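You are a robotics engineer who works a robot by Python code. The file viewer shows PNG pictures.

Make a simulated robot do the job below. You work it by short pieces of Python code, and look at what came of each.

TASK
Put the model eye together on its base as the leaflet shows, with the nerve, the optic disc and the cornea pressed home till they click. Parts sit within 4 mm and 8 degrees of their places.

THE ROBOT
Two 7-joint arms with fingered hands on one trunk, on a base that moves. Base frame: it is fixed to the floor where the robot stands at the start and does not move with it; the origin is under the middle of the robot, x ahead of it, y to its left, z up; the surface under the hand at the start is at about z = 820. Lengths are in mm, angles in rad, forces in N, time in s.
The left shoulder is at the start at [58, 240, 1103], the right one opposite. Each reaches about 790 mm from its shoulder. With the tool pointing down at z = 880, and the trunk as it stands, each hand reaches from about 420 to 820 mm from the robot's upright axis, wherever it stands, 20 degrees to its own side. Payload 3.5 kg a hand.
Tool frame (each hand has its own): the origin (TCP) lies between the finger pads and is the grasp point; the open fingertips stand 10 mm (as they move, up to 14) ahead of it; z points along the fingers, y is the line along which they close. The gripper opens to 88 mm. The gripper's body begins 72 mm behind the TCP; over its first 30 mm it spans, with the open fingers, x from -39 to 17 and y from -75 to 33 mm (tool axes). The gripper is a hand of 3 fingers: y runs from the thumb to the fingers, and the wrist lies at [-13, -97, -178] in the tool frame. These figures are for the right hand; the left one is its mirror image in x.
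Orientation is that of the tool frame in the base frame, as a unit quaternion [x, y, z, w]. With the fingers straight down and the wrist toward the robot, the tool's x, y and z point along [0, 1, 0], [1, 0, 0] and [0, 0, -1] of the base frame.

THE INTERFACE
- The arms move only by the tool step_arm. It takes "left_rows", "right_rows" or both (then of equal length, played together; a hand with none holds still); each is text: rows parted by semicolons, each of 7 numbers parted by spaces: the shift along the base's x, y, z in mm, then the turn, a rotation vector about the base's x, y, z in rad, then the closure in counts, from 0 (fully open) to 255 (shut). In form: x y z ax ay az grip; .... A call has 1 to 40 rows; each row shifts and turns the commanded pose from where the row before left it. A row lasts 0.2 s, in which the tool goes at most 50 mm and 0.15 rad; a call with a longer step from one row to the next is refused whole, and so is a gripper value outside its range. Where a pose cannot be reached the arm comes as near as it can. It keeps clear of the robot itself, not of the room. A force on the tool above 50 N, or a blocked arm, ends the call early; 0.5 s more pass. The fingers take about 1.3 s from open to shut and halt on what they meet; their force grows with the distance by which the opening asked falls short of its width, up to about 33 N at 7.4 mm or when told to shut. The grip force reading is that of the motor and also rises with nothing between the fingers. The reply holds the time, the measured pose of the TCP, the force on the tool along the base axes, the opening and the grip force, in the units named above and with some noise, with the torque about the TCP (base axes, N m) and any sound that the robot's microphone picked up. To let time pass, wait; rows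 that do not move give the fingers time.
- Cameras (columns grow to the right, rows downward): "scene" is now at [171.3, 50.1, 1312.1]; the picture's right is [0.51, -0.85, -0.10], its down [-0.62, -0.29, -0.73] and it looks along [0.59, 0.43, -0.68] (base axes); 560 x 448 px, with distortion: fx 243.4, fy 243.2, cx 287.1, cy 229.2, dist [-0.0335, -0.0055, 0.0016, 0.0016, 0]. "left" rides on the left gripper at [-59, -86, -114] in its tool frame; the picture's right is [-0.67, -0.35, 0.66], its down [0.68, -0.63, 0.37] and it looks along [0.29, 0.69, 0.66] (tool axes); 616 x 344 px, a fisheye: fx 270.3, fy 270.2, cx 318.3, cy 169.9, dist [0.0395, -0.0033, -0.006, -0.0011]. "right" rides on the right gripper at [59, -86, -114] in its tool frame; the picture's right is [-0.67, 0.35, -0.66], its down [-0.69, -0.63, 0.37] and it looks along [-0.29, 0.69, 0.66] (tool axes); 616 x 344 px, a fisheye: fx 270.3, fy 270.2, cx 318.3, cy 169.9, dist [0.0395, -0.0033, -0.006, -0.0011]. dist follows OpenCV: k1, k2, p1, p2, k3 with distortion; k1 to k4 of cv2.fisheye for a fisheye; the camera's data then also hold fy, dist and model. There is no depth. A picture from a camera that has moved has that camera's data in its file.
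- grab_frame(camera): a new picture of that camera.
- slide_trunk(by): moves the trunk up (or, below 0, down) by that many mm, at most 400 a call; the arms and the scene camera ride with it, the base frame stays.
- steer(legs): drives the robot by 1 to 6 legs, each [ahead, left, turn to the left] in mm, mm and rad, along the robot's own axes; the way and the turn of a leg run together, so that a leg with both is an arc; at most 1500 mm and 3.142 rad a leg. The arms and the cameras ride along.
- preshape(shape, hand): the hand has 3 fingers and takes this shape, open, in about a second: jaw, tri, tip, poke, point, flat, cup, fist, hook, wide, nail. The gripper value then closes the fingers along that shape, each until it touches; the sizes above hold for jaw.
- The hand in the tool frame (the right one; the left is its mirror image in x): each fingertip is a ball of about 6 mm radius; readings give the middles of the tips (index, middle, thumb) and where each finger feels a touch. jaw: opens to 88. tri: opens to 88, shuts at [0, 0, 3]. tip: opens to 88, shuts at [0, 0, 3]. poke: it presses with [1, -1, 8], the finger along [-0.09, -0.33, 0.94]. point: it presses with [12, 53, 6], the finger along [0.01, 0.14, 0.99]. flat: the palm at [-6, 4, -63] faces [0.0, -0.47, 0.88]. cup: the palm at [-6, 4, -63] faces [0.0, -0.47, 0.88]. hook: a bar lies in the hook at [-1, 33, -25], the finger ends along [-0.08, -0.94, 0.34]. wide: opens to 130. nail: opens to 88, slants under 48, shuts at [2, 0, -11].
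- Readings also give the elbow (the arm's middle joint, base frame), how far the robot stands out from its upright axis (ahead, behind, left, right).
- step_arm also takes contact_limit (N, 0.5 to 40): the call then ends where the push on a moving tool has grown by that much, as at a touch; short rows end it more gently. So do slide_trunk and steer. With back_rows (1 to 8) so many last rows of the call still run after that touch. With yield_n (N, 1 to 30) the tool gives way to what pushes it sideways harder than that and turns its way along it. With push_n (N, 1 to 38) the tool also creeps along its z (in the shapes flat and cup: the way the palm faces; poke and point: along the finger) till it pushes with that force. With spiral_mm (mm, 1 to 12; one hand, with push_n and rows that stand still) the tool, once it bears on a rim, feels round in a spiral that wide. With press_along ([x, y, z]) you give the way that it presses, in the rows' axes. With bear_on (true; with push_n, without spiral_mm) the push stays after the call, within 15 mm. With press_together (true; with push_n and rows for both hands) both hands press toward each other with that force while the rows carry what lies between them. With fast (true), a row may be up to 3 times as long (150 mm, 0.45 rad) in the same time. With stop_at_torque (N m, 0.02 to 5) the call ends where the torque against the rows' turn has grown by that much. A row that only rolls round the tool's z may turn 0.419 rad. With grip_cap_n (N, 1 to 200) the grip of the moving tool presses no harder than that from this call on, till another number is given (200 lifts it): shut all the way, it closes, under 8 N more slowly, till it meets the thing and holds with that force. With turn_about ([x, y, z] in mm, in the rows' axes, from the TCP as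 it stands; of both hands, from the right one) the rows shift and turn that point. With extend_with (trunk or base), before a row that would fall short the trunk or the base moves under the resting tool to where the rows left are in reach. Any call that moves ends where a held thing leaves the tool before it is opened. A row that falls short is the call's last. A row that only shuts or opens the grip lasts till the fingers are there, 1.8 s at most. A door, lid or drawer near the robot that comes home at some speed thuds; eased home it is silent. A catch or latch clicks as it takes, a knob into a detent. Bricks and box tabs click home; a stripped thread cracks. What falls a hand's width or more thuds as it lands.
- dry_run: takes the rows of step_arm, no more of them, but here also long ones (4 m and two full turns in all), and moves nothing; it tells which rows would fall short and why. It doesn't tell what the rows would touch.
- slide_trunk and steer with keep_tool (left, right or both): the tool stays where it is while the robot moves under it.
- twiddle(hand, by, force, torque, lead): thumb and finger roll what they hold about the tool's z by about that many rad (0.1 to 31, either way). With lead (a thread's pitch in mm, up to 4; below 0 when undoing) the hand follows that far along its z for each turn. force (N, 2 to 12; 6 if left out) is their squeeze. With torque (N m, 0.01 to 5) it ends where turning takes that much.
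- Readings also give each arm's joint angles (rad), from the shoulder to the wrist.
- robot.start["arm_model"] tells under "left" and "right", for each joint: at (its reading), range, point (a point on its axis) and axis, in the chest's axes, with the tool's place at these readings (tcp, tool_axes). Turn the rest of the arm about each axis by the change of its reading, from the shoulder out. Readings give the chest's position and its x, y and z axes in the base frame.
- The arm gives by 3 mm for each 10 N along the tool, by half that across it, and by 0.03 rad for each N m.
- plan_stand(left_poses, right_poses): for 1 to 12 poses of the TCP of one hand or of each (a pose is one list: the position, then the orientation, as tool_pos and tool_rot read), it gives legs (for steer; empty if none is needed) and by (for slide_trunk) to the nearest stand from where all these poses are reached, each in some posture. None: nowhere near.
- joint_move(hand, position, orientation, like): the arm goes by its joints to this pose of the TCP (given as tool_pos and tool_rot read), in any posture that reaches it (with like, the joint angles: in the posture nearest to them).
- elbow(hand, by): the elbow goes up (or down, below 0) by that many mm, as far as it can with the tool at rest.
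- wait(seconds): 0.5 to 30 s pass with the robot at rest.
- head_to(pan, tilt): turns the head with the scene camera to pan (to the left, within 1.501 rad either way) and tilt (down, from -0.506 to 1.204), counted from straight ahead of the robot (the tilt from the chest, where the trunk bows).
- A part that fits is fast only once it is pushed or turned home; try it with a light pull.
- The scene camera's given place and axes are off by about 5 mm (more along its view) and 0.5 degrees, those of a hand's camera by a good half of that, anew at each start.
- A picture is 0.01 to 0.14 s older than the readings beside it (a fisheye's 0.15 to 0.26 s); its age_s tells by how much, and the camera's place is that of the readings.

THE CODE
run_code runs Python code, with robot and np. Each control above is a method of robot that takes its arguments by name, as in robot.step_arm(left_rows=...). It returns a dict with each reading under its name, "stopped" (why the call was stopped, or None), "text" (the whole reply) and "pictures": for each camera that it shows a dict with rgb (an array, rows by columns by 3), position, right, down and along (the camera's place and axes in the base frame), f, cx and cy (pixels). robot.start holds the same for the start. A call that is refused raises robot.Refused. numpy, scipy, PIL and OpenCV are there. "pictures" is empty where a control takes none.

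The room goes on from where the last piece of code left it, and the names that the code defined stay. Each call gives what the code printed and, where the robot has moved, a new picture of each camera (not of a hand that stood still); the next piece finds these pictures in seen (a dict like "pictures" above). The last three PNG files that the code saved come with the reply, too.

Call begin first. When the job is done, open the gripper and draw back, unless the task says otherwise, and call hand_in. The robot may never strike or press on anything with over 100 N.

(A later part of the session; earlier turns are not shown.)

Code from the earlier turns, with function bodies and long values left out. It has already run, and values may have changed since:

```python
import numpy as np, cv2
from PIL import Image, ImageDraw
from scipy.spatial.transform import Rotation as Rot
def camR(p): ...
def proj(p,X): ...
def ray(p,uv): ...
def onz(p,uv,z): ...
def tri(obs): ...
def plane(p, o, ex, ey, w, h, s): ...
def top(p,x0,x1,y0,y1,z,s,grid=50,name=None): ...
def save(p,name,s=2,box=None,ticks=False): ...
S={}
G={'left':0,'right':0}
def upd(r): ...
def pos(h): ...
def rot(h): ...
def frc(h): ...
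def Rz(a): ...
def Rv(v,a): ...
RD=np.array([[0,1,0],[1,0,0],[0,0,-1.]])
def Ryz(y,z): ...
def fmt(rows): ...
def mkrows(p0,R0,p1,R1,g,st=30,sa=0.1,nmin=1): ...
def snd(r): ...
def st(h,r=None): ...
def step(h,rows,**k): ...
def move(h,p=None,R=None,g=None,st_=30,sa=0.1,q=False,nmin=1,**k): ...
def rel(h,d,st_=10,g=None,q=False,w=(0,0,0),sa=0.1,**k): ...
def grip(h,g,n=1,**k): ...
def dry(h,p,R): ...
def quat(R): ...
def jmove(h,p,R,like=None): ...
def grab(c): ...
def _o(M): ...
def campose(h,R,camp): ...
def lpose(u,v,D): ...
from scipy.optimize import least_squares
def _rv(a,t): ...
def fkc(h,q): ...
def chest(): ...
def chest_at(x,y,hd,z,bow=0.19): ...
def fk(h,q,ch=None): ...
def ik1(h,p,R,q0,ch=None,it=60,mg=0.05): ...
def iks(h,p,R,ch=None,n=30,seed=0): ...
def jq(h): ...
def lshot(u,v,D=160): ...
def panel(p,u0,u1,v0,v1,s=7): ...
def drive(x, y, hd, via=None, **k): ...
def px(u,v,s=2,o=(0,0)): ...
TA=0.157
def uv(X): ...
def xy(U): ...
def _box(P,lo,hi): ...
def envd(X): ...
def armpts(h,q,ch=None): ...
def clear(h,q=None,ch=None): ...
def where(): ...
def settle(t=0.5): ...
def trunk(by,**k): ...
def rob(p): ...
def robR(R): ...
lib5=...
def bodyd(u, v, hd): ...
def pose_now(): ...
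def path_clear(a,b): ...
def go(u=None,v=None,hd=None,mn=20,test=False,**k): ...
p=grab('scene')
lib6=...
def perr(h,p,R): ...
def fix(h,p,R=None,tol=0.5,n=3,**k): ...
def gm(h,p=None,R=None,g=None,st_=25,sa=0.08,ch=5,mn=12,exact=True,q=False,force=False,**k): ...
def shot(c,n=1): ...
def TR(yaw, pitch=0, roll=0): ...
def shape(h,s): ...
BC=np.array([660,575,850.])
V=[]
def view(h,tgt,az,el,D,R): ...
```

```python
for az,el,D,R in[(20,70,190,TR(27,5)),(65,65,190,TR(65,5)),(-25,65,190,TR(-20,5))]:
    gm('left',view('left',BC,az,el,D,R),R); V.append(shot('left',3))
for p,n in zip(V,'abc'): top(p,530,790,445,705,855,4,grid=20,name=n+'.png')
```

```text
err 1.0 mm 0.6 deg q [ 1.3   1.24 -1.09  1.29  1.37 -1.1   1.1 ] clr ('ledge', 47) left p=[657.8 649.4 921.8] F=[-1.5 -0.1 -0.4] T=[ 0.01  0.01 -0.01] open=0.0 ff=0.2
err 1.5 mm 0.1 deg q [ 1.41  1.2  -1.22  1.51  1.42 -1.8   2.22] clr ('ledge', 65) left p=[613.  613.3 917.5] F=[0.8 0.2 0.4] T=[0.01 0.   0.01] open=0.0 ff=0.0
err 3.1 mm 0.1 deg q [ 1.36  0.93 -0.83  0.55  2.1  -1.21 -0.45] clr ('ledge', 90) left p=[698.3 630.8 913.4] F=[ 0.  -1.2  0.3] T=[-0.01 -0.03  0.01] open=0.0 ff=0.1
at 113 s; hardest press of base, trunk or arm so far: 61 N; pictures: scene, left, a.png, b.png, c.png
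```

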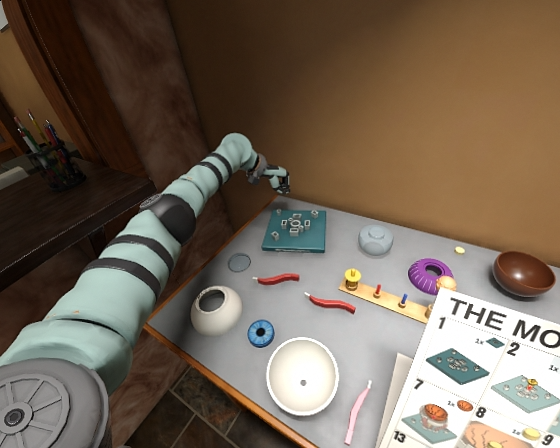

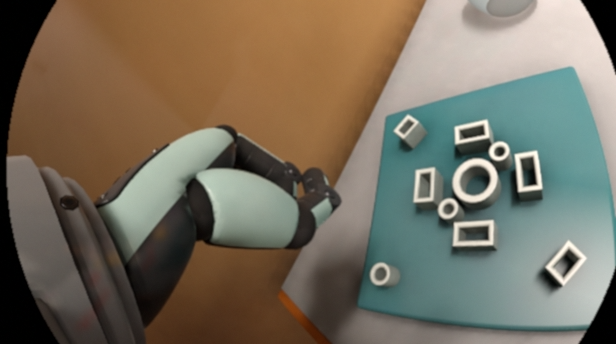

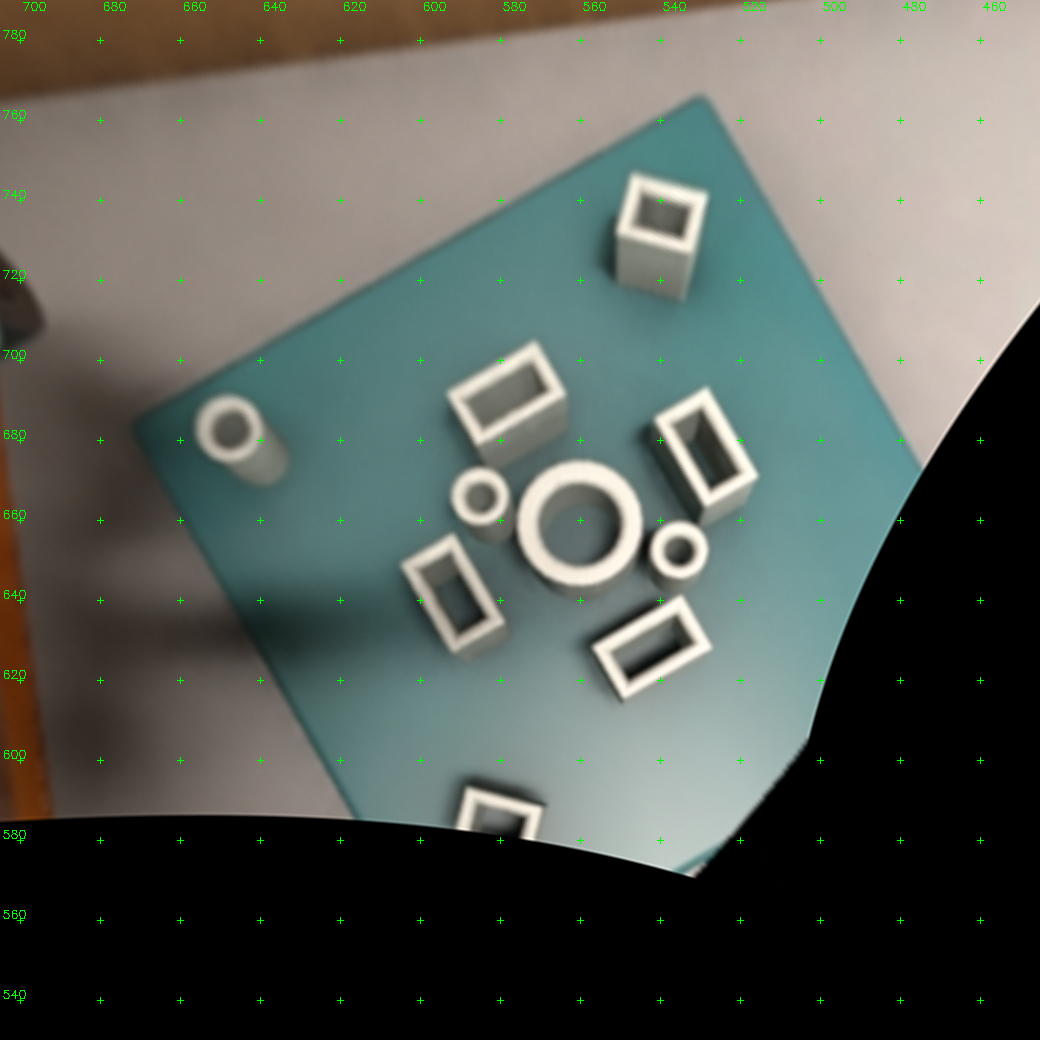

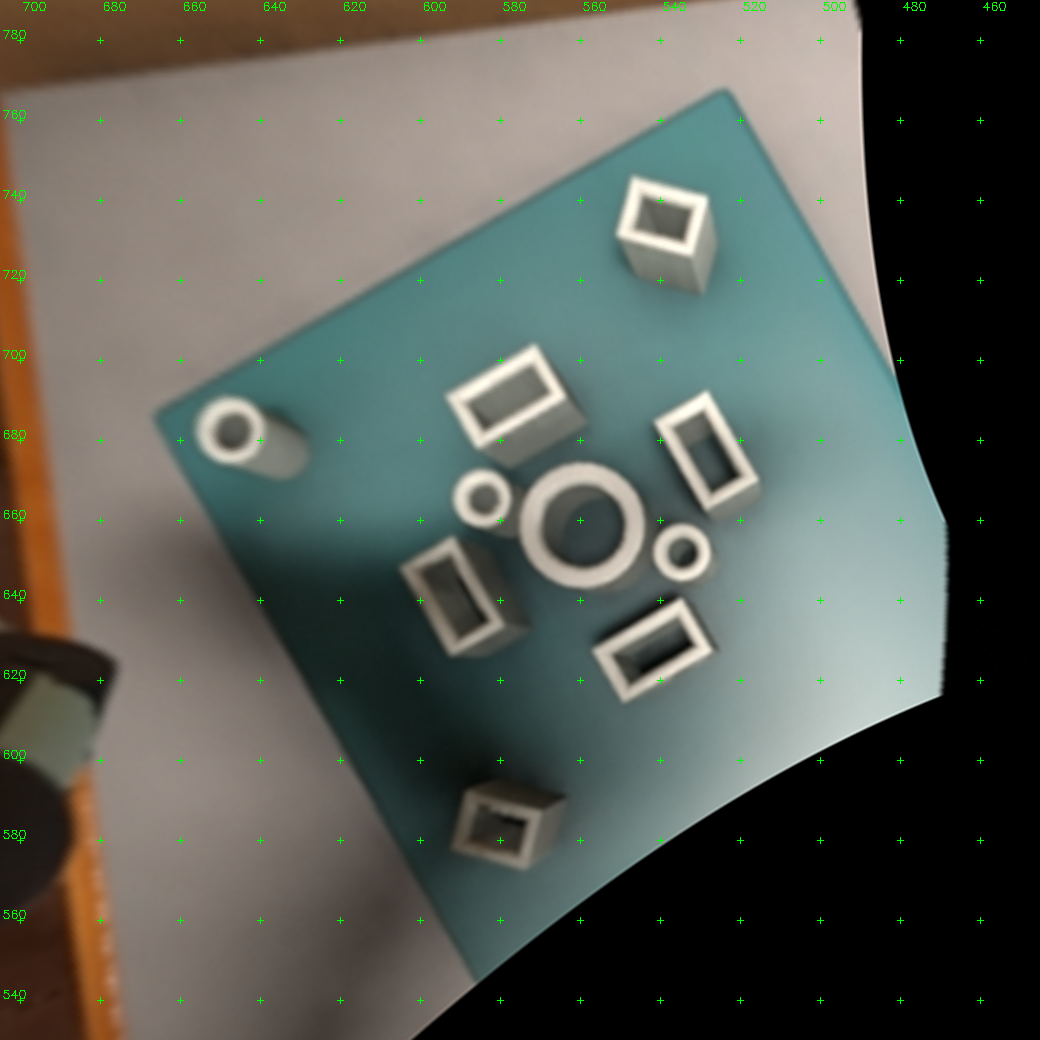

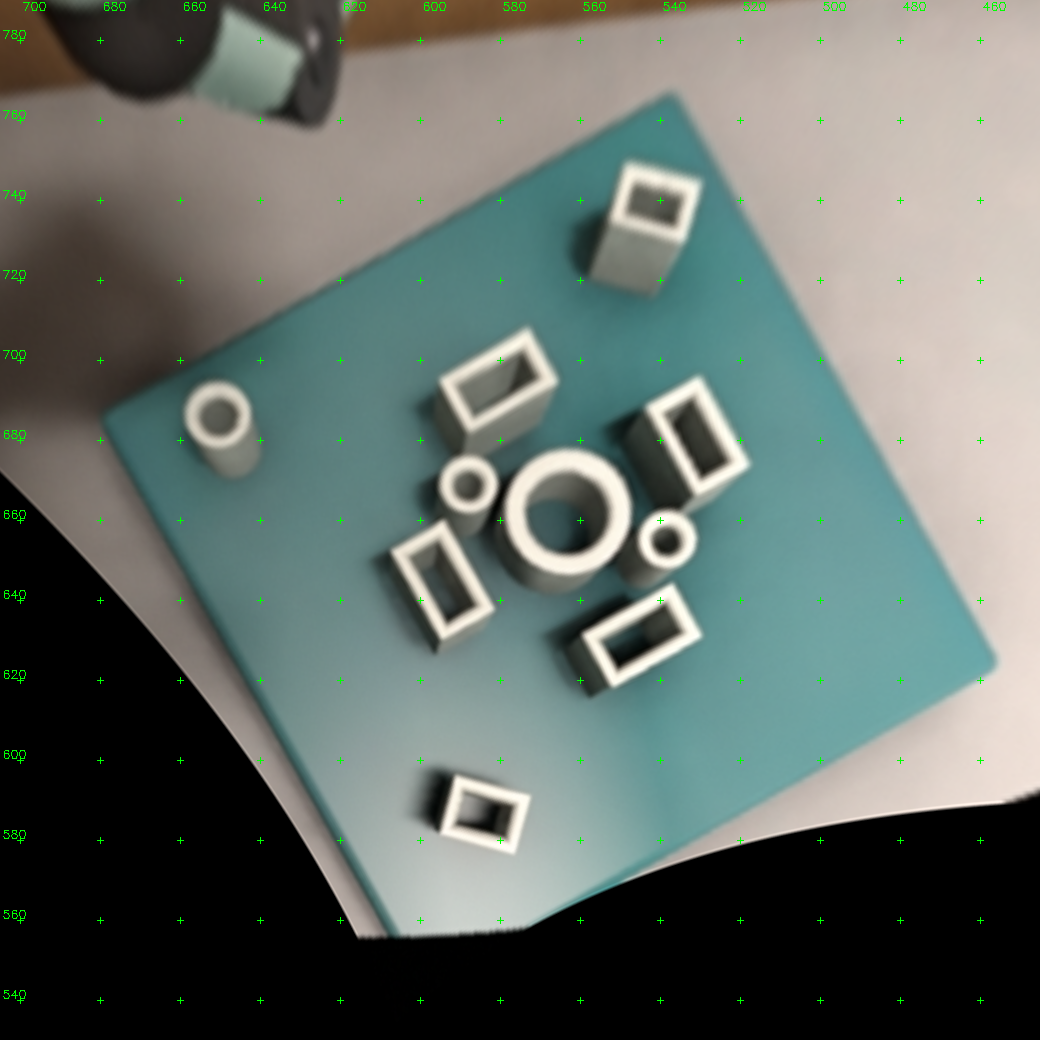

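```python
for i in range(5):
    settle(0.5); p=grab('left'); print(pos('left'),S['left_tool_rot'],S['robot x, y, heading'],S['chest position'],p['position'],rot('left').T@(p['position']-pos('left')))
for p in V: print(p['left_R'].T@(p['position']-p['left_p']), (camR(p)@p['left_R']).round(4).ravel())
print(jq('left'),fk('left',jq('left'))[0])
```

```text
[698.1 632.1 913.8] [0.82, 0.571, 0.023, 0.036] [64.8, 121.3, 0.166] [89.7, 124.8, 1114.6] [ 588.7  610.5 1021.8] [ -58.59  -85.56 -115.52]
[698.2 632.  913.9] [0.82, 0.571, 0.023, 0.036] [64.8, 121.3, 0.166] [89.7, 124.8, 1114.6] [ 588.8  610.4 1021.8] [ -58.59  -85.57 -115.42]
[698.2 632.  913.8] [0.82, 0.571, 0.023, 0.036] [64.8, 121.3, 0.166] [89.7, 124.8, 1114.6] [ 588.8  610.4 1021.8] [ -58.59  -85.56 -115.52]
[698.2 632.  913.8] [0.82, 0.571, 0.023, 0.036] [64.8, 121.3, 0.166] [89.7, 124.8, 1114.6] [ 588.8  610.4 1021.8] [ -58.59  -85.56 -115.52]
[698.2 632.  913.8] [0.82, 0.571, 0.023, 0.036] [64.8, 121.3, 0.166] [89.7, 124.8, 1114.6] [ 588.8  610.4 1021.8] [ -58.59  -85.56 -115.52]
[ -59.7   -86.47 -115.93] [-0.67 -0.35  0.66  0.68 -0.63  0.36  0.29  0.69  0.66]
[ -57.86  -86.08 -114.58] [-0.67 -0.35  0.66  0.69 -0.63  0.37  0.28  0.7   0.66]
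[ -58.53  -85.25 -115.69] [-0.67 -0.35  0.65  0.69 -0.63  0.36  0.29  0.69  0.66]
[ 1.37  0.91 -0.83  0.51  2.11 -1.23 -0.48] [697.58 630.21 918.11]
at 115 s; hardest press of base, trunk or arm so far: 61 N; pictures: scene
```

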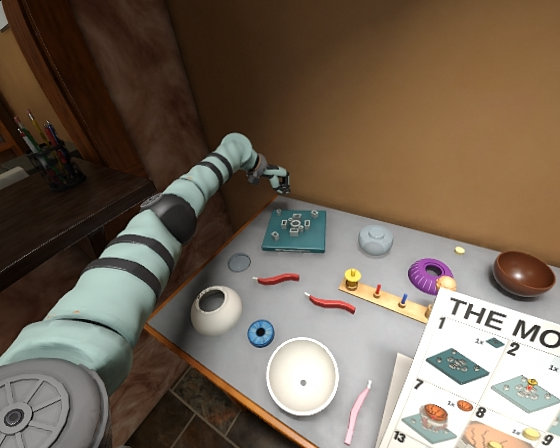

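```python
R=TR(20,30); t=view('left',BC,25,48,200,R); print(t)
move('left',t+[0,0,10],R,st_=25,sa=0.08)
for i in range(5):
    settle(0.5); p=grab('left'); print(S['time'],pos('left')-t,np.degrees(perr('left',t,R)[1]),S['chest position'],rot('left').T@(p['position']-pos('left')))
for d in([0,0,-10],[1,0,0],[1,0,0],[-1,0,0],[0,1,0],[0,1,0],[0,-1,0]):
    step('left',[d+[0,0,0,0]]); a=pos('left')-t; t0=S['time']; settle(0.5); b=pos('left')-t; settle(0.5); p=grab('left'); print(d,t0,a,b,pos('left')-t,rot('left').T@(p['position']-pos('left')))
V.append(shot('left',3))
```

```text
[642.08 618.85 942.9 ]
err 1.5mm 0.4deg left p=[642.  618.  954.1] F=[ 0.1  0.7 -0.7] T=[-0.05  0.    0.02] open=0.0 ff=0.0
119.0 [-0.08 -0.85 11.3 ] [ 0.32  0.02 -0.07] [92.8, 125.0, 1107.2] [ -59.2   -85.01 -115.7 ]
119.5 [-0.08 -0.85 11.3 ] [ 0.32  0.02 -0.07] [92.8, 125.0, 1107.2] [ -59.2   -85.01 -115.7 ]
120.0 [-0.08 -0.85 11.3 ] [ 0.32  0.02 -0.07] [92.8, 125.0, 1107.2] [ -59.2   -85.01 -115.7 ]
120.5 [-0.08 -0.85 11.3 ] [ 0.32  0.02 -0.07] [92.8, 125.0, 1107.2] [ -59.2   -85.01 -115.7 ]
121.1 [-0.08 -0.85 11.3 ] [ 0.32  0.02 -0.07] [92.8, 125.0, 1107.2] [ -59.2   -85.01 -115.7 ]
[0, 0, -10] 121.7 [-1.18 -0.05  2.4 ] [-1.18 -0.35  2.5 ] [-1.18 -0.25  2.6 ] [ -57.96  -84.73 -113.58]
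[1, 0, 0] 123.2 [ 0.82 -0.95 -0.  ] [ 1.12 -0.65  0.1 ] [ 1.12 -0.65 -0.  ] [ -58.68  -85.44 -116.06]
[1, 0, 0] 124.8 [ 1.92 -1.45  1.1 ] [ 2.02 -1.45  1.1 ] [ 1.92 -1.35  1.1 ] [ -57.37  -84.75 -115.67]
[-1, 0, 0] 126.3 [ 1.02 -0.45  0.9 ] [ 1.12 -0.55  0.9 ] [ 1.12 -0.55  0.9 ] [ -58.89  -85.8  -116.03]
[0, 1, 0] 128.0 [0.12 0.15 1.8 ] [ 0.52 -0.15  1.9 ] [ 0.52 -0.05  1.9 ] [ -58.51  -85.44 -113.4 ]
[0, 1, 0] 129.4 [0.22 1.75 2.7 ] [0.22 1.75 2.7 ] [0.32 1.75 2.7 ] [ -57.91  -85.83 -115.48]
[0, -1, 0] 131.1 [1.22 0.45 1.8 ] [1.42 0.65 1.9 ] [1.42 0.75 1.8 ] [ -58.66  -85.79 -116.72]
at 133 s; hardest press of base, trunk or arm so far: 61 N; pictures: scene, left
```

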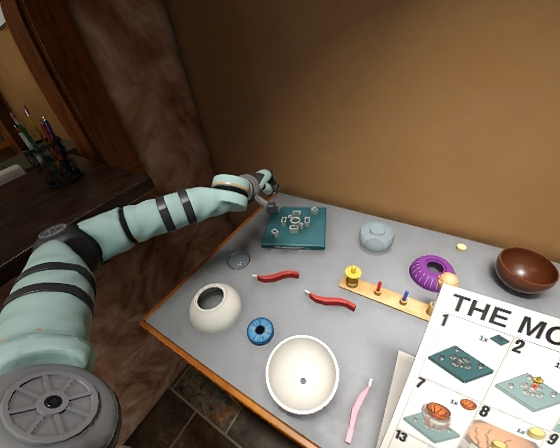

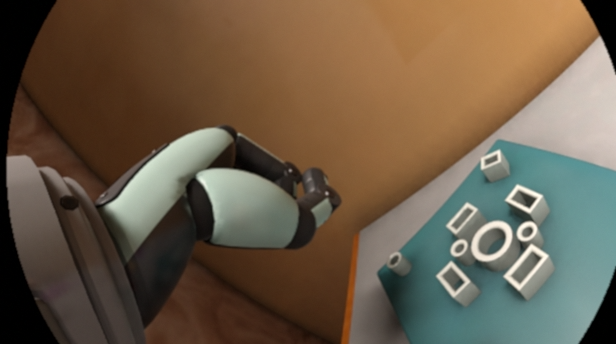

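```python
LOG={'left':[],'right':[]}
p=shot('left'); c0=p['position'].copy(); t0=pos('left'); R0=camR(p)
for d in([1,0,0],[1,0,0],[1,0,0],[-3,0,0],[0,1,0],[0,1,0],[0,-2,0],[0,0,1],[0,0,1],[0,0,-2],[0,0,0],[0,0,0]):
    r=step('left',[d+[0,0,0,0]]); pp=r['pictures'].get('left'); p=shot('left'); LOG['left'].append(p)
    print(d,'cam',p['position']-c0,'tool',pos('left')-t0,'crot',np.degrees(Rot.from_matrix(camR(p).T@R0).as_rotvec()), None if pp is None else pp['position']-c0)
print(list(r['pictures'].keys()))
```

```text
[1, 0, 0] cam [ 1.5 -0.9 -0.8] tool [-0.7 -1.3 -0.6] crot [ 0.11 -0.07  0.02] None
[1, 0, 0] cam [ 3.  -0.8 -0.7] tool [ 1.8 -0.4  0.6] crot [0.11 0.   0.02] None
[1, 0, 0] cam [ 3.  -0.8 -0.7] tool [ 1.8 -0.4  0.6] crot [0.11 0.   0.02] None
[-3, 0, 0] cam [ 1.6  0.6 -2.9] tool [-1.   0.2 -0.4] crot [ 0.04 -0.1   0.04] None
[0, 1, 0] cam [ 0.   1.9 -0.6] tool [-1.3  0.5 -1. ] crot [ 0.05 -0.07 -0.12] None
[0, 1, 0] cam [-0.4  2.9 -0.6] tool [-1.3  1.8  0. ] crot [ 0.03 -0.02  0.02] None
[0, -2, 0] cam [ 1.2  0.4 -2. ] tool [-0.5  0.4 -0.7] crot [-0.  0.  0.] None
[0, 0, 1] cam [1.2 0.9 0. ] tool [-1.5  0.7 -0.1] crot [0.04 0.04 0.1 ] None
[0, 0, 1] cam [ 0.9 -0.3  1.8] tool [-1.3  1.5  1.3] crot [-0.11 -0.04  0.02] None
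[0, 0, -2] cam [ 0.8 -0.9  0.1] tool [-2.6 -0.4  0.1] crot [-0.01 -0.08 -0.04] None
[0, 0, 0] cam [ 0.8 -0.8  0. ] tool [-2.5 -0.4  0. ] crot [-0.02 -0.08 -0.04] None
[0, 0, 0] cam [ 0.8 -0.8  0. ] tool [-2.5 -0.4  0.1] crot [-0.02 -0.08 -0.04] None
[]
at 144 s; hardest press of base, trunk or arm so far: 61 N; pictures: scene
```

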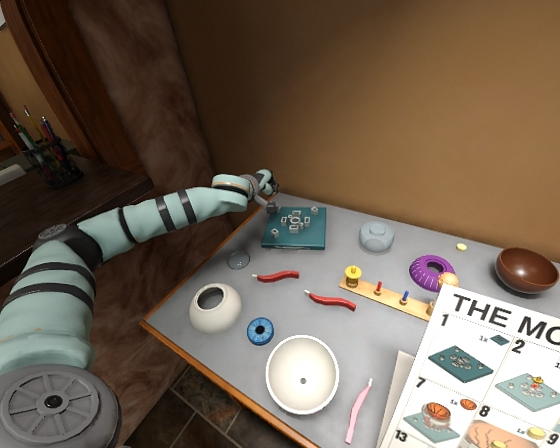

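```python
lib7=r'''
from scipy.ndimage import gaussian_filter
# sockets in the base's own frame: name:(r,az,kind,dims)
SOCK={'c':(0,0,'o',(15.6,10.8)),'v':(25.7,45,'o',(7.2,4.1)),'a':(25.7,225,'o',(7.2,4.1)),
 'm0':(36,0,'r',(7.5,12.5,4.5,9.5)),'m90':(36,90,'r',(7.5,12.5,4.5,9.5)),'m180':(36,180,'r',(7.5,12.5,4.5,9.5)),'m270':(36,270,'r',(7.5,12.5,4.5,9.5)),
 'p1':(79,-45,'r',(7.5,9.5,4.5,6.5)),'p2':(79,135,'r',(7.5,9.5,4.5,6.5)),'g':(90.5,45,'o',(8.2,5.1))}
BASE={'c':np.array([659.5,560.5,855.]),'ang':29.5}
def sockp(n):
    r,az,_,_=SOCK[n]; a=np.radians(az+BASE['ang']); return BASE['c']+r*np.array([np.cos(a),np.sin(a),0])
def gray(p): return p['rgb'].astype(np.float32).mean(2)
def samp(img,uv_): uv_=uv_.astype(np.float32); return cv2.remap(img,uv_[...,0],uv_[...,1],cv2.INTER_CUBIC,borderValue=0)
def findsock(p,n,rng=6,s=5,chan=None):
    r,az,kind,d=SOCK[n]; c=sockp(n); a=np.radians(az+BASE['ang']); e1=np.array([np.cos(a),np.sin(a),0]); e2=np.array([-np.sin(a),np.cos(a),0])
    m=max(d)+1.5; k=int(m*s); K=k+int(rng*s)
    g=np.arange(-K,K+1)/s; A,B=np.meshgrid(g,g,indexing='ij')
    U=proj(p,c+A[...,None]*e1+B[...,None]*e2)
    u0=U[K,K]; H,W=p['rgb'].shape[:2]
    Ut=U[K-k:K+k+1,K-k:K+k+1]
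    if Ut[...,0].min()<0 or Ut[...,1].min()<0 or Ut[...,0].max()>W-1 or Ut[...,1].max()>H-1: return None
    im=samp(p['rgb'][...,0].astype(np.float32),U)
    A,B=A[K-k:K+k+1,K-k:K+k+1],B[K-k:K+k+1,K-k:K+k+1]
    if kind=='o': rr=np.hypot(A,B); t=(rr<d[0])&(rr>d[1])
    else: t=(abs(A)<d[0])&(abs(B)<d[1])&~((abs(A)<d[2])&(abs(B)<d[3]))
    t=t.astype(np.float32); hp=lambda x,a_,b_:gaussian_filter(x,a_*s)-gaussian_filter(x,b_*s)
    M=cv2.matchTemplate(hp(im,0.2,1.6),hp(t,0.7,1.75),cv2.TM_CCOEFF_NORMED)
    i,j=np.unravel_index(M.argmax(),M.shape)
    if min(i,j)==0 or i==M.shape[0]-1 or j==M.shape[1]-1: return None
    sub=lambda a_,b_,c_:0.5*(a_-c_)/(a_-2*b_+c_)
    di=(i+sub(M[i-1,j],M[i,j],M[i+1,j])-(K-k))/s; dj=(j+sub(M[i,j-1],M[i,j],M[i,j+1])-(K-k))/s
    X=c+di*e1+dj*e2
    return proj(p,X),float(M.max()),X-c
'''
open('lib7.py','w').write(lib7); exec(lib7)
for p in V:
    print([(n,)+((round(f[1],2),f[2][:2].round(1).tolist()) if f else ()) for n in SOCK for f in[findsock(p,n)]])
# true motion in the small-move test
for p in LOG['left']:
    f=[findsock(p,n) for n in('c','m0','m90','m270')]; off=np.mean([x[2] for x in f],0); print((p['position']-off-c0)[:2],off[:2])
```

```text
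[('c', 0.86, [-0.3, -0.4]), ('v', 0.97, [-0.5, -0.3]), ('a', 0.96, [-0.2, -0.5]), ('m0', 0.91, [0.7, 0.2]), ('m90', 0.91, [-0.1, -0.0]), ('m180', 0.9, [0.1, -0.7]), ('m270', 0.9, [0.9, -0.6]), ('p1', 0.89, [0.8, 0.1]), ('p2',), ('g', 0.94, [-0.9, -0.1])]
[('c', 0.89, [-0.8, -1.0]), ('v', 0.97, [-1.0, -0.9]), ('a', 0.96, [-0.7, -1.2]), ('m0', 0.91, [-0.1, 0.1]), ('m90', 0.84, [-0.9, 0.0]), ('m180', 0.9, [-0.7, -0.9]), ('m270', 0.92, [0.0, -0.7]), ('p1', 0.91, [0.1, 0.0]), ('p2', 0.85, [-1.0, -0.9]), ('g', 0.92, [-1.4, -0.5])]
[('c', 0.84, [2.6, 2.6]), ('v', 0.94, [2.5, 2.7]), ('a', 0.95, [2.5, 2.5]), ('m0', 0.89, [3.8, 2.3]), ('m90', 0.9, [3.1, 2.6]), ('m180', 0.9, [2.9, 1.9]), ('m270', 0.87, [3.6, 1.6]), ('p1', 0.88, [3.6, 1.9]), ('p2', 0.89, [3.0, 2.3]), ('g', 0.96, [2.5, 2.8])]
[('c', 0.86, [0.6, 1.1]), ('v', 0.95, [0.4, 1.2]), ('a', 0.94, [0.8, 1.0]), ('m0', 0.86, [2.6, 2.0]), ('m90', 0.88, [1.7, 1.9]), ('m180', 0.87, [1.9, 1.2]), ('m270', 0.89, [2.8, 1.4]), ('p1', 0.82, [2.8, 2.0]), ('p2',), ('g', 0.82, [-0.3, 0.8])]
[-0.67 -2.31] [2.17 1.41]
[ 1.39 -2.26] [1.61 1.46]
[ 1.39 -2.16] [1.61 1.36]
[-0.65 -0.95] [2.25 1.55]
[-2.91 -0.28] [2.91 2.18]
[-2.15 -0.15] [1.75 3.05]
[-0.5  -1.22] [1.7  1.62]
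[-1.27 -1.9 ] [2.47 2.8 ]
[-1.86 -1.22] [2.76 0.92]
[-3.11 -1.89] [3.91 0.99]
[-2.68 -1.51] [3.48 0.71]
[-2.68 -1.5 ] [3.48 0.7 ]
at 144 s; hardest press of base, trunk or arm so far: 61 N; pictures: none, as the robot has not moved
```

```python
lib8=r'''
E={}   # my estimate of the commanded pose
def sync(h): E[h]=[pos(h),rot(h)]
def _blend(h,k=0.25):
    d=pos(h)-E[h][0]; w=Rot.from_matrix(rot(h)@E[h][1].T).as_rotvec()
    if np.linalg.norm(d)>4.5 or np.linalg.norm(w)>0.03: sync(h); return
    E[h]=[E[h][0]+k*d,Rot.from_rotvec(k*w).as_matrix()@E[h][1]]
def step(h,rows,blend=True,**k):
    r=None
    if h not in E: sync(h)
    for i in range(0,len(rows),40):
        r=upd(robot.step_arm(**{h+'_rows':fmt(rows[i:i+40])},**k))
        if r['stopped'] or any(x in k for x in('push_n','yield_n','turn_about')): sync(h)
        else:
            for w in rows[i:i+40]: E[h]=[E[h][0]+np.array(w[:3]),Rot.from_rotvec(w[3:6]).as_matrix()@E[h][1]]
        if r['stopped']: break
    G[h]=rows[-1][6]
    return r
def gm(h,p=None,R=None,g=None,st_=25,sa=0.08,ch=6,mn=12,q=False,force=False,blend=True,**k):
    if h not in E or np.linalg.norm(pos(h)-E[h][0])>5 or np.linalg.norm(perr(h,*E[h])[1])>0.035: sync(h)
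    p=E[h][0] if p is None else np.array(p,float); R=E[h][1] if R is None else R; g=G[h] if g is None else g
    rows=mkrows(E[h][0],E[h][1],p,R,g,st_,sa)
    if len(rows)>1:
        t=dry(h,p,R)
        if not t.startswith('every row') and not force: raise Exception('dry: '+t)
    for i in range(0,len(rows),ch):
        q0=jq(h)
        r=step(h,rows[i:i+ch]+([[0]*6+[g]] if i+ch>=len(rows) else []),**k)
        if r['stopped']: st(h,r); raise Exception('stopped')
        c=clear(h)
        if min(c.values())<mn: print(c); raise Exception('near')
        if np.abs(jq(h)-q0).max()>1.0: print('big joint change',q0,jq(h))
    d,w=perr(h,p,R)
    if blend: _blend(h)
    if not q or np.linalg.norm(d)>3: print('err %.1f mm %.1f deg'%(np.linalg.norm(d),np.degrees(np.linalg.norm(w))),'q',jq(h),'clr',min(clear(h).items(),key=lambda x:x[1]),end=' '); st(h,r)
    return r
'''
open('lib8.py','w').write(lib8); exec(lib8)
plan=[(10,45,170,TR(20,25,0)),(40,50,180,TR(45,15,-20)),(60,45,200,TR(50,20,0)),(80,60,220,TR(75,0,10)),(50,75,200,TR(60,0,25)),(20,65,230,TR(25,10,25)),(0,60,200,TR(0,15,15)),(-15,45,200,TR(-10,25,-5)),(0,50,230,TR(5,15,-20)),(20,70,260,TR(25,0,0))]
for az,el,D,R in plan:
    t=view('left',BC,az,el,D,R)
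    if t[2]<895: print('low',t); continue
    try: gm('left',t,R,q=True)
    except Exception as e: print(az,str(e)[:200]); continue
    p=shot('left',2); V.append(p); print(az,t,sum(findsock(p,n) is not None for n in SOCK),clear('left')['ledge'])
```

```text
{'ledge': 5, 'lwall': 255, 'bwall': 210, 'leaf': 292, 'table': 125}
10 near
low [641.77 594.3  887.18]
60 [621.1  582.23 913.71] 10 52
80 [587.91 569.9  938.5 ] 10 91
50 [581.69 660.65 964.8 ] 5 81
20 [614.79 675.43 996.19] 7 36
0 [667.62 661.49 953.85] 8 28
-15 [658.04 637.45 920.18] 10 23
{'ledge': 3, 'lwall': 253, 'bwall': 214, 'leaf': 296, 'table': 150}
0 near
20 [629.45 634.4  980.32] 10 42
at 166 s; hardest press of base, trunk or arm so far: 61 N; pictures: scene, left
```

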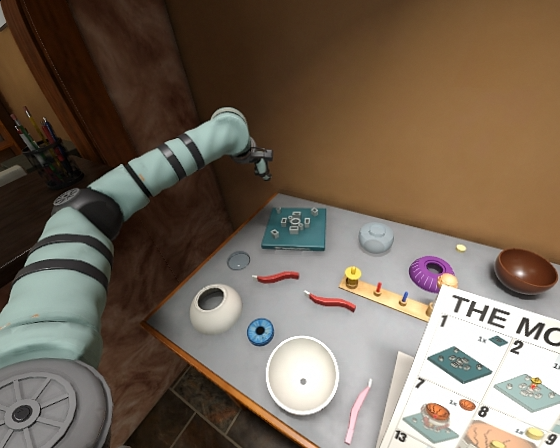

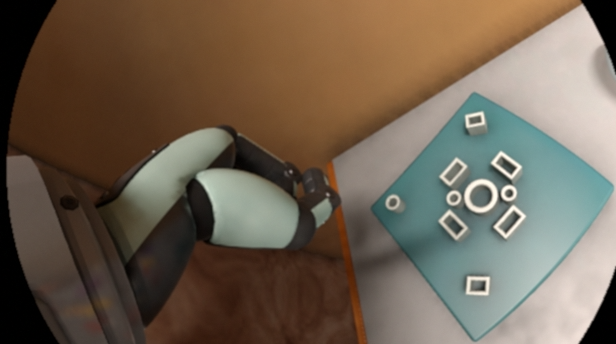

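```python
OBS=[]
for i,p in enumerate(V):
    for n in SOCK:
        f=findsock(p,n)
        if f and f[1]>0.75: OBS.append((i,n,f[0]))
names=list(SOCK)
# nominal mount from readings
M_p=np.mean([p['left_R'].T@(p['position']-p['left_p']) for p in V+LOG['left']],0); M_R=_o(np.mean([camR(p)@p['left_R'] for p in V+LOG['left']],0)); print(M_p,M_R)
def toolpose(p,h,Mp,MR):
    Rc=_o(MR.T@camR(p)).T
    R=_o(Rc+p[h+'_R']); return 0.5*(p[h+'_p']+p['position']-R@Mp),R
TP=[toolpose(p,'left',M_p,M_R) for p in V]
def mkcam(p,tp,tR,Mp,MR):
    q=dict(p); C=MR@tR.T; q['position']=tp+tR@Mp; q['right'],q['down'],q['along']=C; return q
def res(x):
    Mp=M_p+x[:3]; MR=Rot.from_rotvec(x[3:6]).as_matrix()@M_R; P3=x[6:36].reshape(10,3); out=[x[:3]/2.5,x[3:6]/0.005]
    cams=[]
    for i,p in enumerate(V):
        d=x[36+6*i:42+6*i]; cams.append(mkcam(p,TP[i][0]+d[:3],Rot.from_rotvec(d[3:]).as_matrix()@TP[i][1],Mp,MR)); out+=[d[:3]/0.55,d[3:]/0.001]
    out+=[(proj(cams[i],P3[names.index(n)])-u)/0.3 for i,n,u in OBS]
    return np.concatenate(out)
x0=np.r_[np.zeros(6),np.array([sockp(n) for n in names]).ravel(),np.zeros(6*len(V))]
sol=least_squares(res,x0,x_scale='jac'); x=sol.x; cov=np.linalg.inv(sol.jac.T@sol.jac); sd=np.sqrt(np.diag(cov))
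print('mount',x[:3],sd[:3],np.degrees(x[3:6]),np.degrees(sd[3:6]),'rms',np.sqrt(np.mean(sol.fun[-2*len(OBS):]**2))*0.3)
P3=x[6:36].reshape(10,3); print(sd[6:9])
for n,X in zip(names,P3): d=X-P3[0]; print(n,X,'r %.1f az %.1f'%(np.hypot(*d[:2]),np.degrees(np.arctan2(d[1],d[0]))))
print(x[36:].reshape(-1,6)[:,:3])
go(v=58,u=78); settle(); where()
```

```text
[ -59.21  -85.   -115.41] [[-0.67 -0.35  0.66]
 [ 0.69 -0.63  0.36]
 [ 0.29  0.69  0.66]]
mount [-2.65  3.28  3.19] [0.55 0.67 0.76] [-0.16 -0.07 -0.02] [0.16 0.11 0.13] rms 0.09613548699545452
[0.35 0.39 1.01]
c [662.72 559.26 857.81] r 0.0 az 0.0
v [669.24 583.35 857.82] r 25.0 az 74.8
a [656.16 535.14 857.7 ] r 25.0 az -105.2
m0 [693.05 576.57 859.73] r 34.9 az 29.7
m90 [645.42 589.64 859.6 ] r 35.0 az 119.7
m180 [632.46 541.93 859.38] r 34.9 az -150.2
m270 [680.01 528.9  859.74] r 34.9 az -60.3
p1 [735.67 539.23 860.04] r 75.7 az -15.4
p2 [589.51 579.37 859.17] r 75.9 az 164.6
g [685.8  643.93 857.75] r 87.8 az 74.8
[[ 0.07 -0.19  0.1 ]
 [ 0.18 -0.41 -0.42]
 [ 0.38 -0.8   0.24]
 [ 0.05  0.02  0.03]
 [ 0.29 -0.27 -0.12]
 [-0.36  0.48 -0.15]
 [ 0.42 -0.13  0.  ]
 [-0.46  0.84 -0.23]
 [-0.31 -0.21 -0.04]
 [ 0.1   0.73  0.43]
 [-0.37 -0.06  0.14]]
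way [78.   58.    0.52] {'lledge': 42, 'col': 28}
at [74.78 57.31  0.69]
robot uv [74.83 57.61] hd 0.7 chest [95.7, 73.7, 1108.8] [0.1868, 0.0317, 0.9819] out [680.0, 248.0, 541.0, 484.0] trunk [-188.0, 266.0]
left uv [716.14 476.69 980.3 ] elb [ 339.    539.33 1117.9 ] [ 1.29  1.3  -0.86  1.39  1.56 -1.42  1.1 ] {'ledge': 89, 'lwall': 331, 'bwall': 189, 'leaf': 262, 'table': 229}
right uv [ 507.22  -90.93 1219.9 ] elb [ 316.58 -362.05 1307.3 ] [ 2.38  1.33 -1.3   1.99 -2.04  1.98 -2.58] {'ledge': 734, 'lwall': 933, 'bwall': 396, 'leaf': 179, 'table': 273}
at 168 s; hardest press of base, trunk or arm so far: 61 N; pictures: scene, right, left
```

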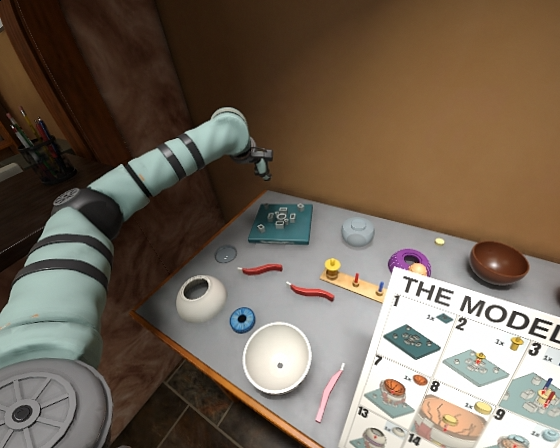

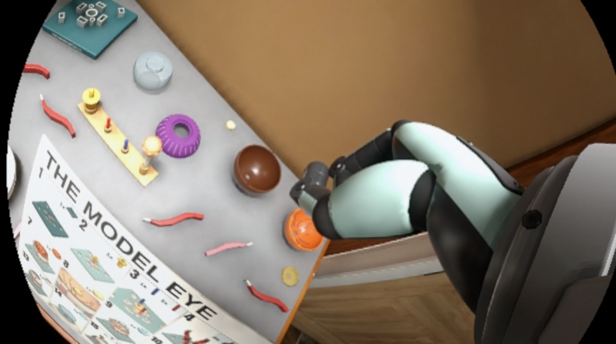

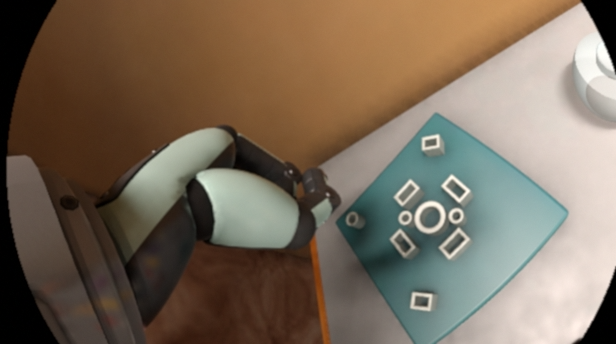

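```python
MNT={'left':dict(p0=M_p,R0=M_R,p=M_p+x[:3],R=Rot.from_rotvec(x[3:6]).as_matrix()@M_R)}
print(MNT)
lib9=r'''
SOCK={'c':(0,0,'o',(15.1,10.6)),'v':(25,45,'o',(7.0,4.0)),'a':(25,225,'o',(7.0,4.0)),
 'm0':(35,0,'r',(7.3,12.2,4.4,9.3)),'m90':(35,90,'r',(7.3,12.2,4.4,9.3)),'m180':(35,180,'r',(7.3,12.2,4.4,9.3)),'m270':(35,270,'r',(7.3,12.2,4.4,9.3)),
 'p1':(75.9,-45,'r',(7.3,9.2,4.4,6.3)),'p2':(75.9,135,'r',(7.3,9.2,4.4,6.3)),'g':(88,45,'o',(8.0,5.0))}
BASE={'c':np.array([662.72,559.26,857.8]),'ang':29.72}
def sockp(n):
    r,az,k,_=SOCK[n]; a=np.radians(az+BASE['ang']); return BASE['c']+np.array([r*np.cos(a),r*np.sin(a),1.85 if k=='r' else 0])
def cal(p,h):
    m=MNT[h]; tp,tR=toolpose(p,h,m['p0'],m['R0']); q=mkcam(p,tp,tR,m['p'],m['R']); q['tp']=tp; q['tR']=tR; q['h']=h; q['raw']={k:p[k] for k in('position','right','down','along')}; return q
def shot(c,n=2):
    settle(0.5); p=grab(c)
    if n>1:
        a=p['rgb'].astype(np.float32)
        for i in range(n-1): a+=grab(c)['rgb']
        p['rgb']=(a/n).round().astype(np.uint8)
    return cal(p,c) if c in MNT else p
def locate(p,use=None,thr=0.8,pr=True):
    # refine the tool pose of a hand picture on the base's sockets
    h=p['h']; m=MNT[h]; ob=[]
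    for n in(use or SOCK):
        f=findsock(p,n,4)
        if f and f[1]>thr: ob.append((n,f[0],f[2]))
    if len(ob)>2:
        med=np.median([o[2] for o in ob],0); ob=[o for o in ob if np.linalg.norm(o[2]-med)<1.2]
    if not ob: print('locate: none'); return p
    cam=lambda d:mkcam(p,p['tp']+d[:3],Rot.from_rotvec(d[3:]).as_matrix()@p['tR'],m['p'],m['R'])
    s=least_squares(lambda d:np.concatenate([d[:3]/0.8,d[3:]/0.002]+[(proj(cam(d),sockp(n))-u)/0.3 for n,u,_ in ob]),np.zeros(6),x_scale=[1,1,1,.003,.003,.003])
    d=s.x; q=cam(d); q['tp']=p['tp']+d[:3]; q['tR']=Rot.from_rotvec(d[3:]).as_matrix()@p['tR']
    if pr: print('locate',[o[0] for o in ob],'shift',d[:3],np.degrees(d[3:]),'rms px %.2f'%(0.3*np.sqrt(np.mean(s.fun[6:]**2))))
    return q
def look(p,tgt,half=40,s=6,up=(0,0,1),grid=10,name=None,marks=(),lines=()):
    # upright pinhole view toward tgt; scale s px/mm at the distance of tgt
    tgt=np.array(tgt,float); a=tgt-p['position']; a/=np.linalg.norm(a); r=np.cross(a,up); r/=np.linalg.norm(r); d=np.cross(a,r)
    hw,hh=(half,half) if np.isscalar(half) else half
    im=plane(p,tgt-r*hw-d*hh,r,d,2*hw,2*hh,s).copy()
    def to(X):
        X=np.atleast_2d(np.array(X,float)); v=X-p['position']; v=v*(((tgt-p['position'])@a)/(v@a))[:,None]+p['position']-tgt
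        return np.stack([(v@r+hw)*s,(v@d+hh)*s],1)
    for X in marks: cv2.drawMarker(im,tuple(int(round(t)) for t in to(X)[0]),(0,255,0),cv2.MARKER_CROSS,9,1)
    for L in lines: cv2.polylines(im,[np.round(to(L)*16).astype(np.int32)],False,(0,255,0),1,cv2.LINE_AA,4)
    look.inv=lambda u,v:proj(p,tgt+r*(u/s-hw)+d*(v/s-hh))
    if name: Image.fromarray(im).save(name)
    return im
def circ(c,r,n=(0,0,1),k=48):
    n=np.array(n,float); n/=np.linalg.norm(n); a=np.cross(n,[1,0.1,0.2]); a/=np.linalg.norm(a); b=np.cross(n,a); t=np.linspace(0,2*np.pi,k+1)
    return np.array(c,float)+r*(np.cos(t)[:,None]*a+np.sin(t)[:,None]*b)
def show(ims,name,cols=None):
    cols=cols or len(ims); H=max(i.shape[0] for i in ims); W=max(i.shape[1] for i in ims); rows=-(-len(ims)//cols)
    o=np.zeros((rows*H,cols*W,3),np.uint8)
    for k,i in enumerate(ims): o[k//cols*H:k//cols*H+i.shape[0],k%cols*W:k%cols*W+i.shape[1]]=i
    Image.fromarray(o).save(name)
'''
open('lib9.py','w').write(lib9); exec(lib9)
p=locate(shot('left'))
RK=[]
for tg,az,el,D,R in[([570,290,850],15,50,200,TR(20,20)),([570,290,850],-35,45,200,TR(-25,20))]:
    t=view('left',tg,az,el,D,R); print(t)
    gm('left',t+[0,0,25],R); gm('left',t,R,q=True); RK.append(shot('left',3))
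for p,n in zip(RK,'ab'): look(p,[575,270,850],(120,80),5,name=n+'.png')
```

```text
{'left': {'p0': array([ -59.21,  -85.  , -115.41]), 'R0': array([[-0.67, -0.35,  0.66],
       [ 0.69, -0.63,  0.36],
       [ 0.29,  0.69,  0.66]]), 'p': array([ -61.86,  -81.72, -112.22]), 'R': array([[-0.67, -0.35,  0.66],
       [ 0.69, -0.63,  0.37],
       [ 0.28,  0.7 ,  0.66]])}}
locate ['c', 'v', 'a', 'm0', 'm90', 'm180', 'm270', 'p1', 'p2', 'g'] shift [-0.64 -0.22  0.23] [ 0.    0.04 -0.04] rms px 0.06
[538.22 353.14 925.5 ]
err 2.1 mm 0.1 deg q [ 1.21  1.19 -1.    2.36  1.11 -1.96  2.2 ] clr ('leaf', 46) left p=[536.8 353.8 951.9] F=[-0.9  0.4 -0.4] T=[ 0.02 -0.03  0.  ] open=0.0 ff=0.0
[587.67 373.96 913.71]
err 1.5 mm 0.3 deg q [ 1.27  1.45 -1.18  1.99  1.22 -0.51  0.7 ] clr ('ledge', 74) left p=[588.5 374.8 939.6] F=[0.3 0.4 0.5] T=[ 0.   -0.02 -0.02] open=0.0 ff=0.0
at 177 s; hardest press of base, trunk or arm so far: 61 N; pictures: scene, left, a.png, b.png
```

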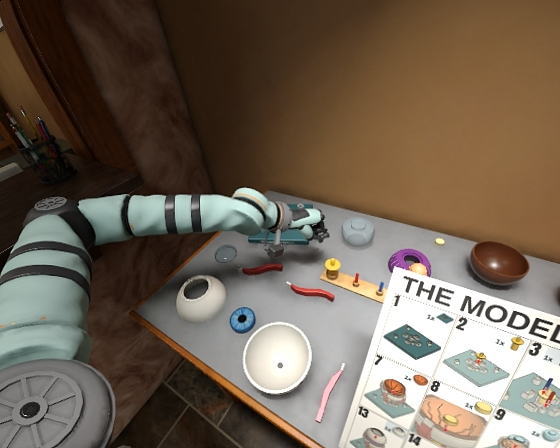

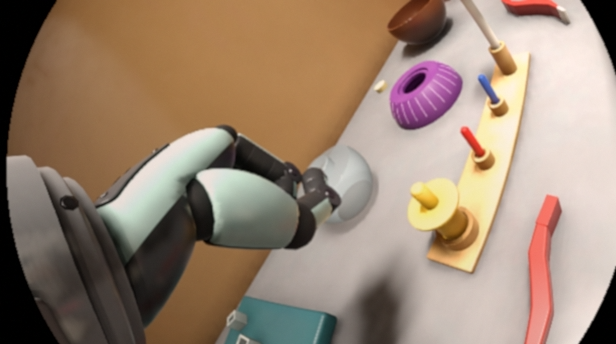

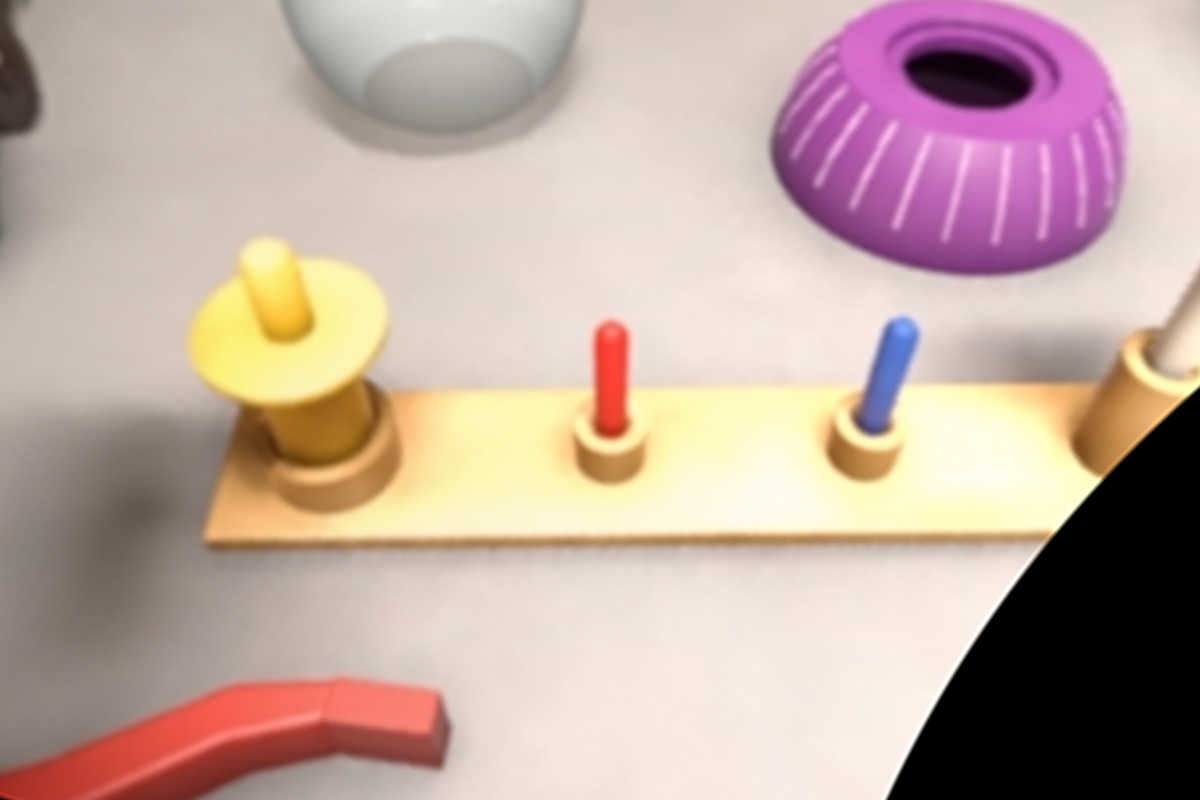

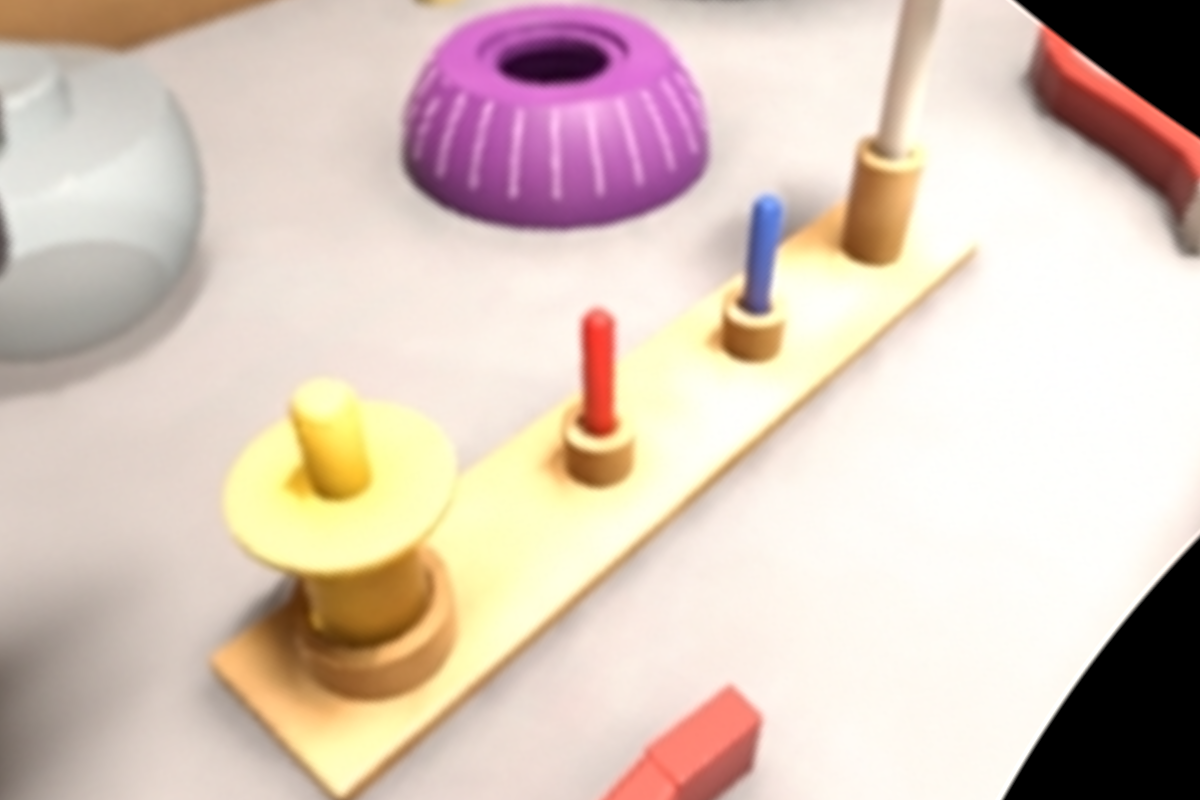

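```python
def inv_of(p,tgt,half,s):
    look(p,tgt,half,s); return look.inv
ia=inv_of(RK[0],[575,270,850],(120,80),5); ib=inv_of(RK[1],[575,270,850],(120,80),5)
F={'pin top':((267,257),(324,403)),'flange c':((290,330),(340,486)),'art top ball':((611,337),(598,325)),'art ring':((610,428),(600,427)),'vein ball':((902,332),(767,209)),'vein ring':((869,425),(756,307)),
'gl ring':((1170,360),(893,153)),'rack corner':((206,540),(341,792)),'cil top':((972,62),(553,43)),'mus foot top':((440,692),(731,687)),'mus foot bot':((443,767),(757,757))}
for k,(a,b) in F.items(): print(k,*tri([(RK[0],ia(*a)),(RK[1],ib(*b))]))
```

```text
pin top [570.02 327.17 886.87] [0. 0.]
flange c [570.27 327.71 868.64] [0.3 0.3]
art top ball [577.55 268.19 866.36] [0.3 0.3]
art ring [576.94 268.09 839.31] [0.4 0.4]
vein ball [585.   213.59 866.48] [0.2 0.2]
vein ring [583.61 214.34 840.1 ] [0.6 0.6]
gl ring [591.34 159.52 858.16] [0. 0.]
rack corner [547.3  348.2  827.89] [0.5 0.5]
cil top [699.04 184.16 856.26] [1.2 1.2]
mus foot top [516.04 290.9  839.35] [0.1 0.1]
mus foot bot [508.37 290.3  825.72] [0.6 0.6]
at 177 s; hardest press of base, trunk or arm so far: 61 N; pictures: none, as the robot has not moved
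```

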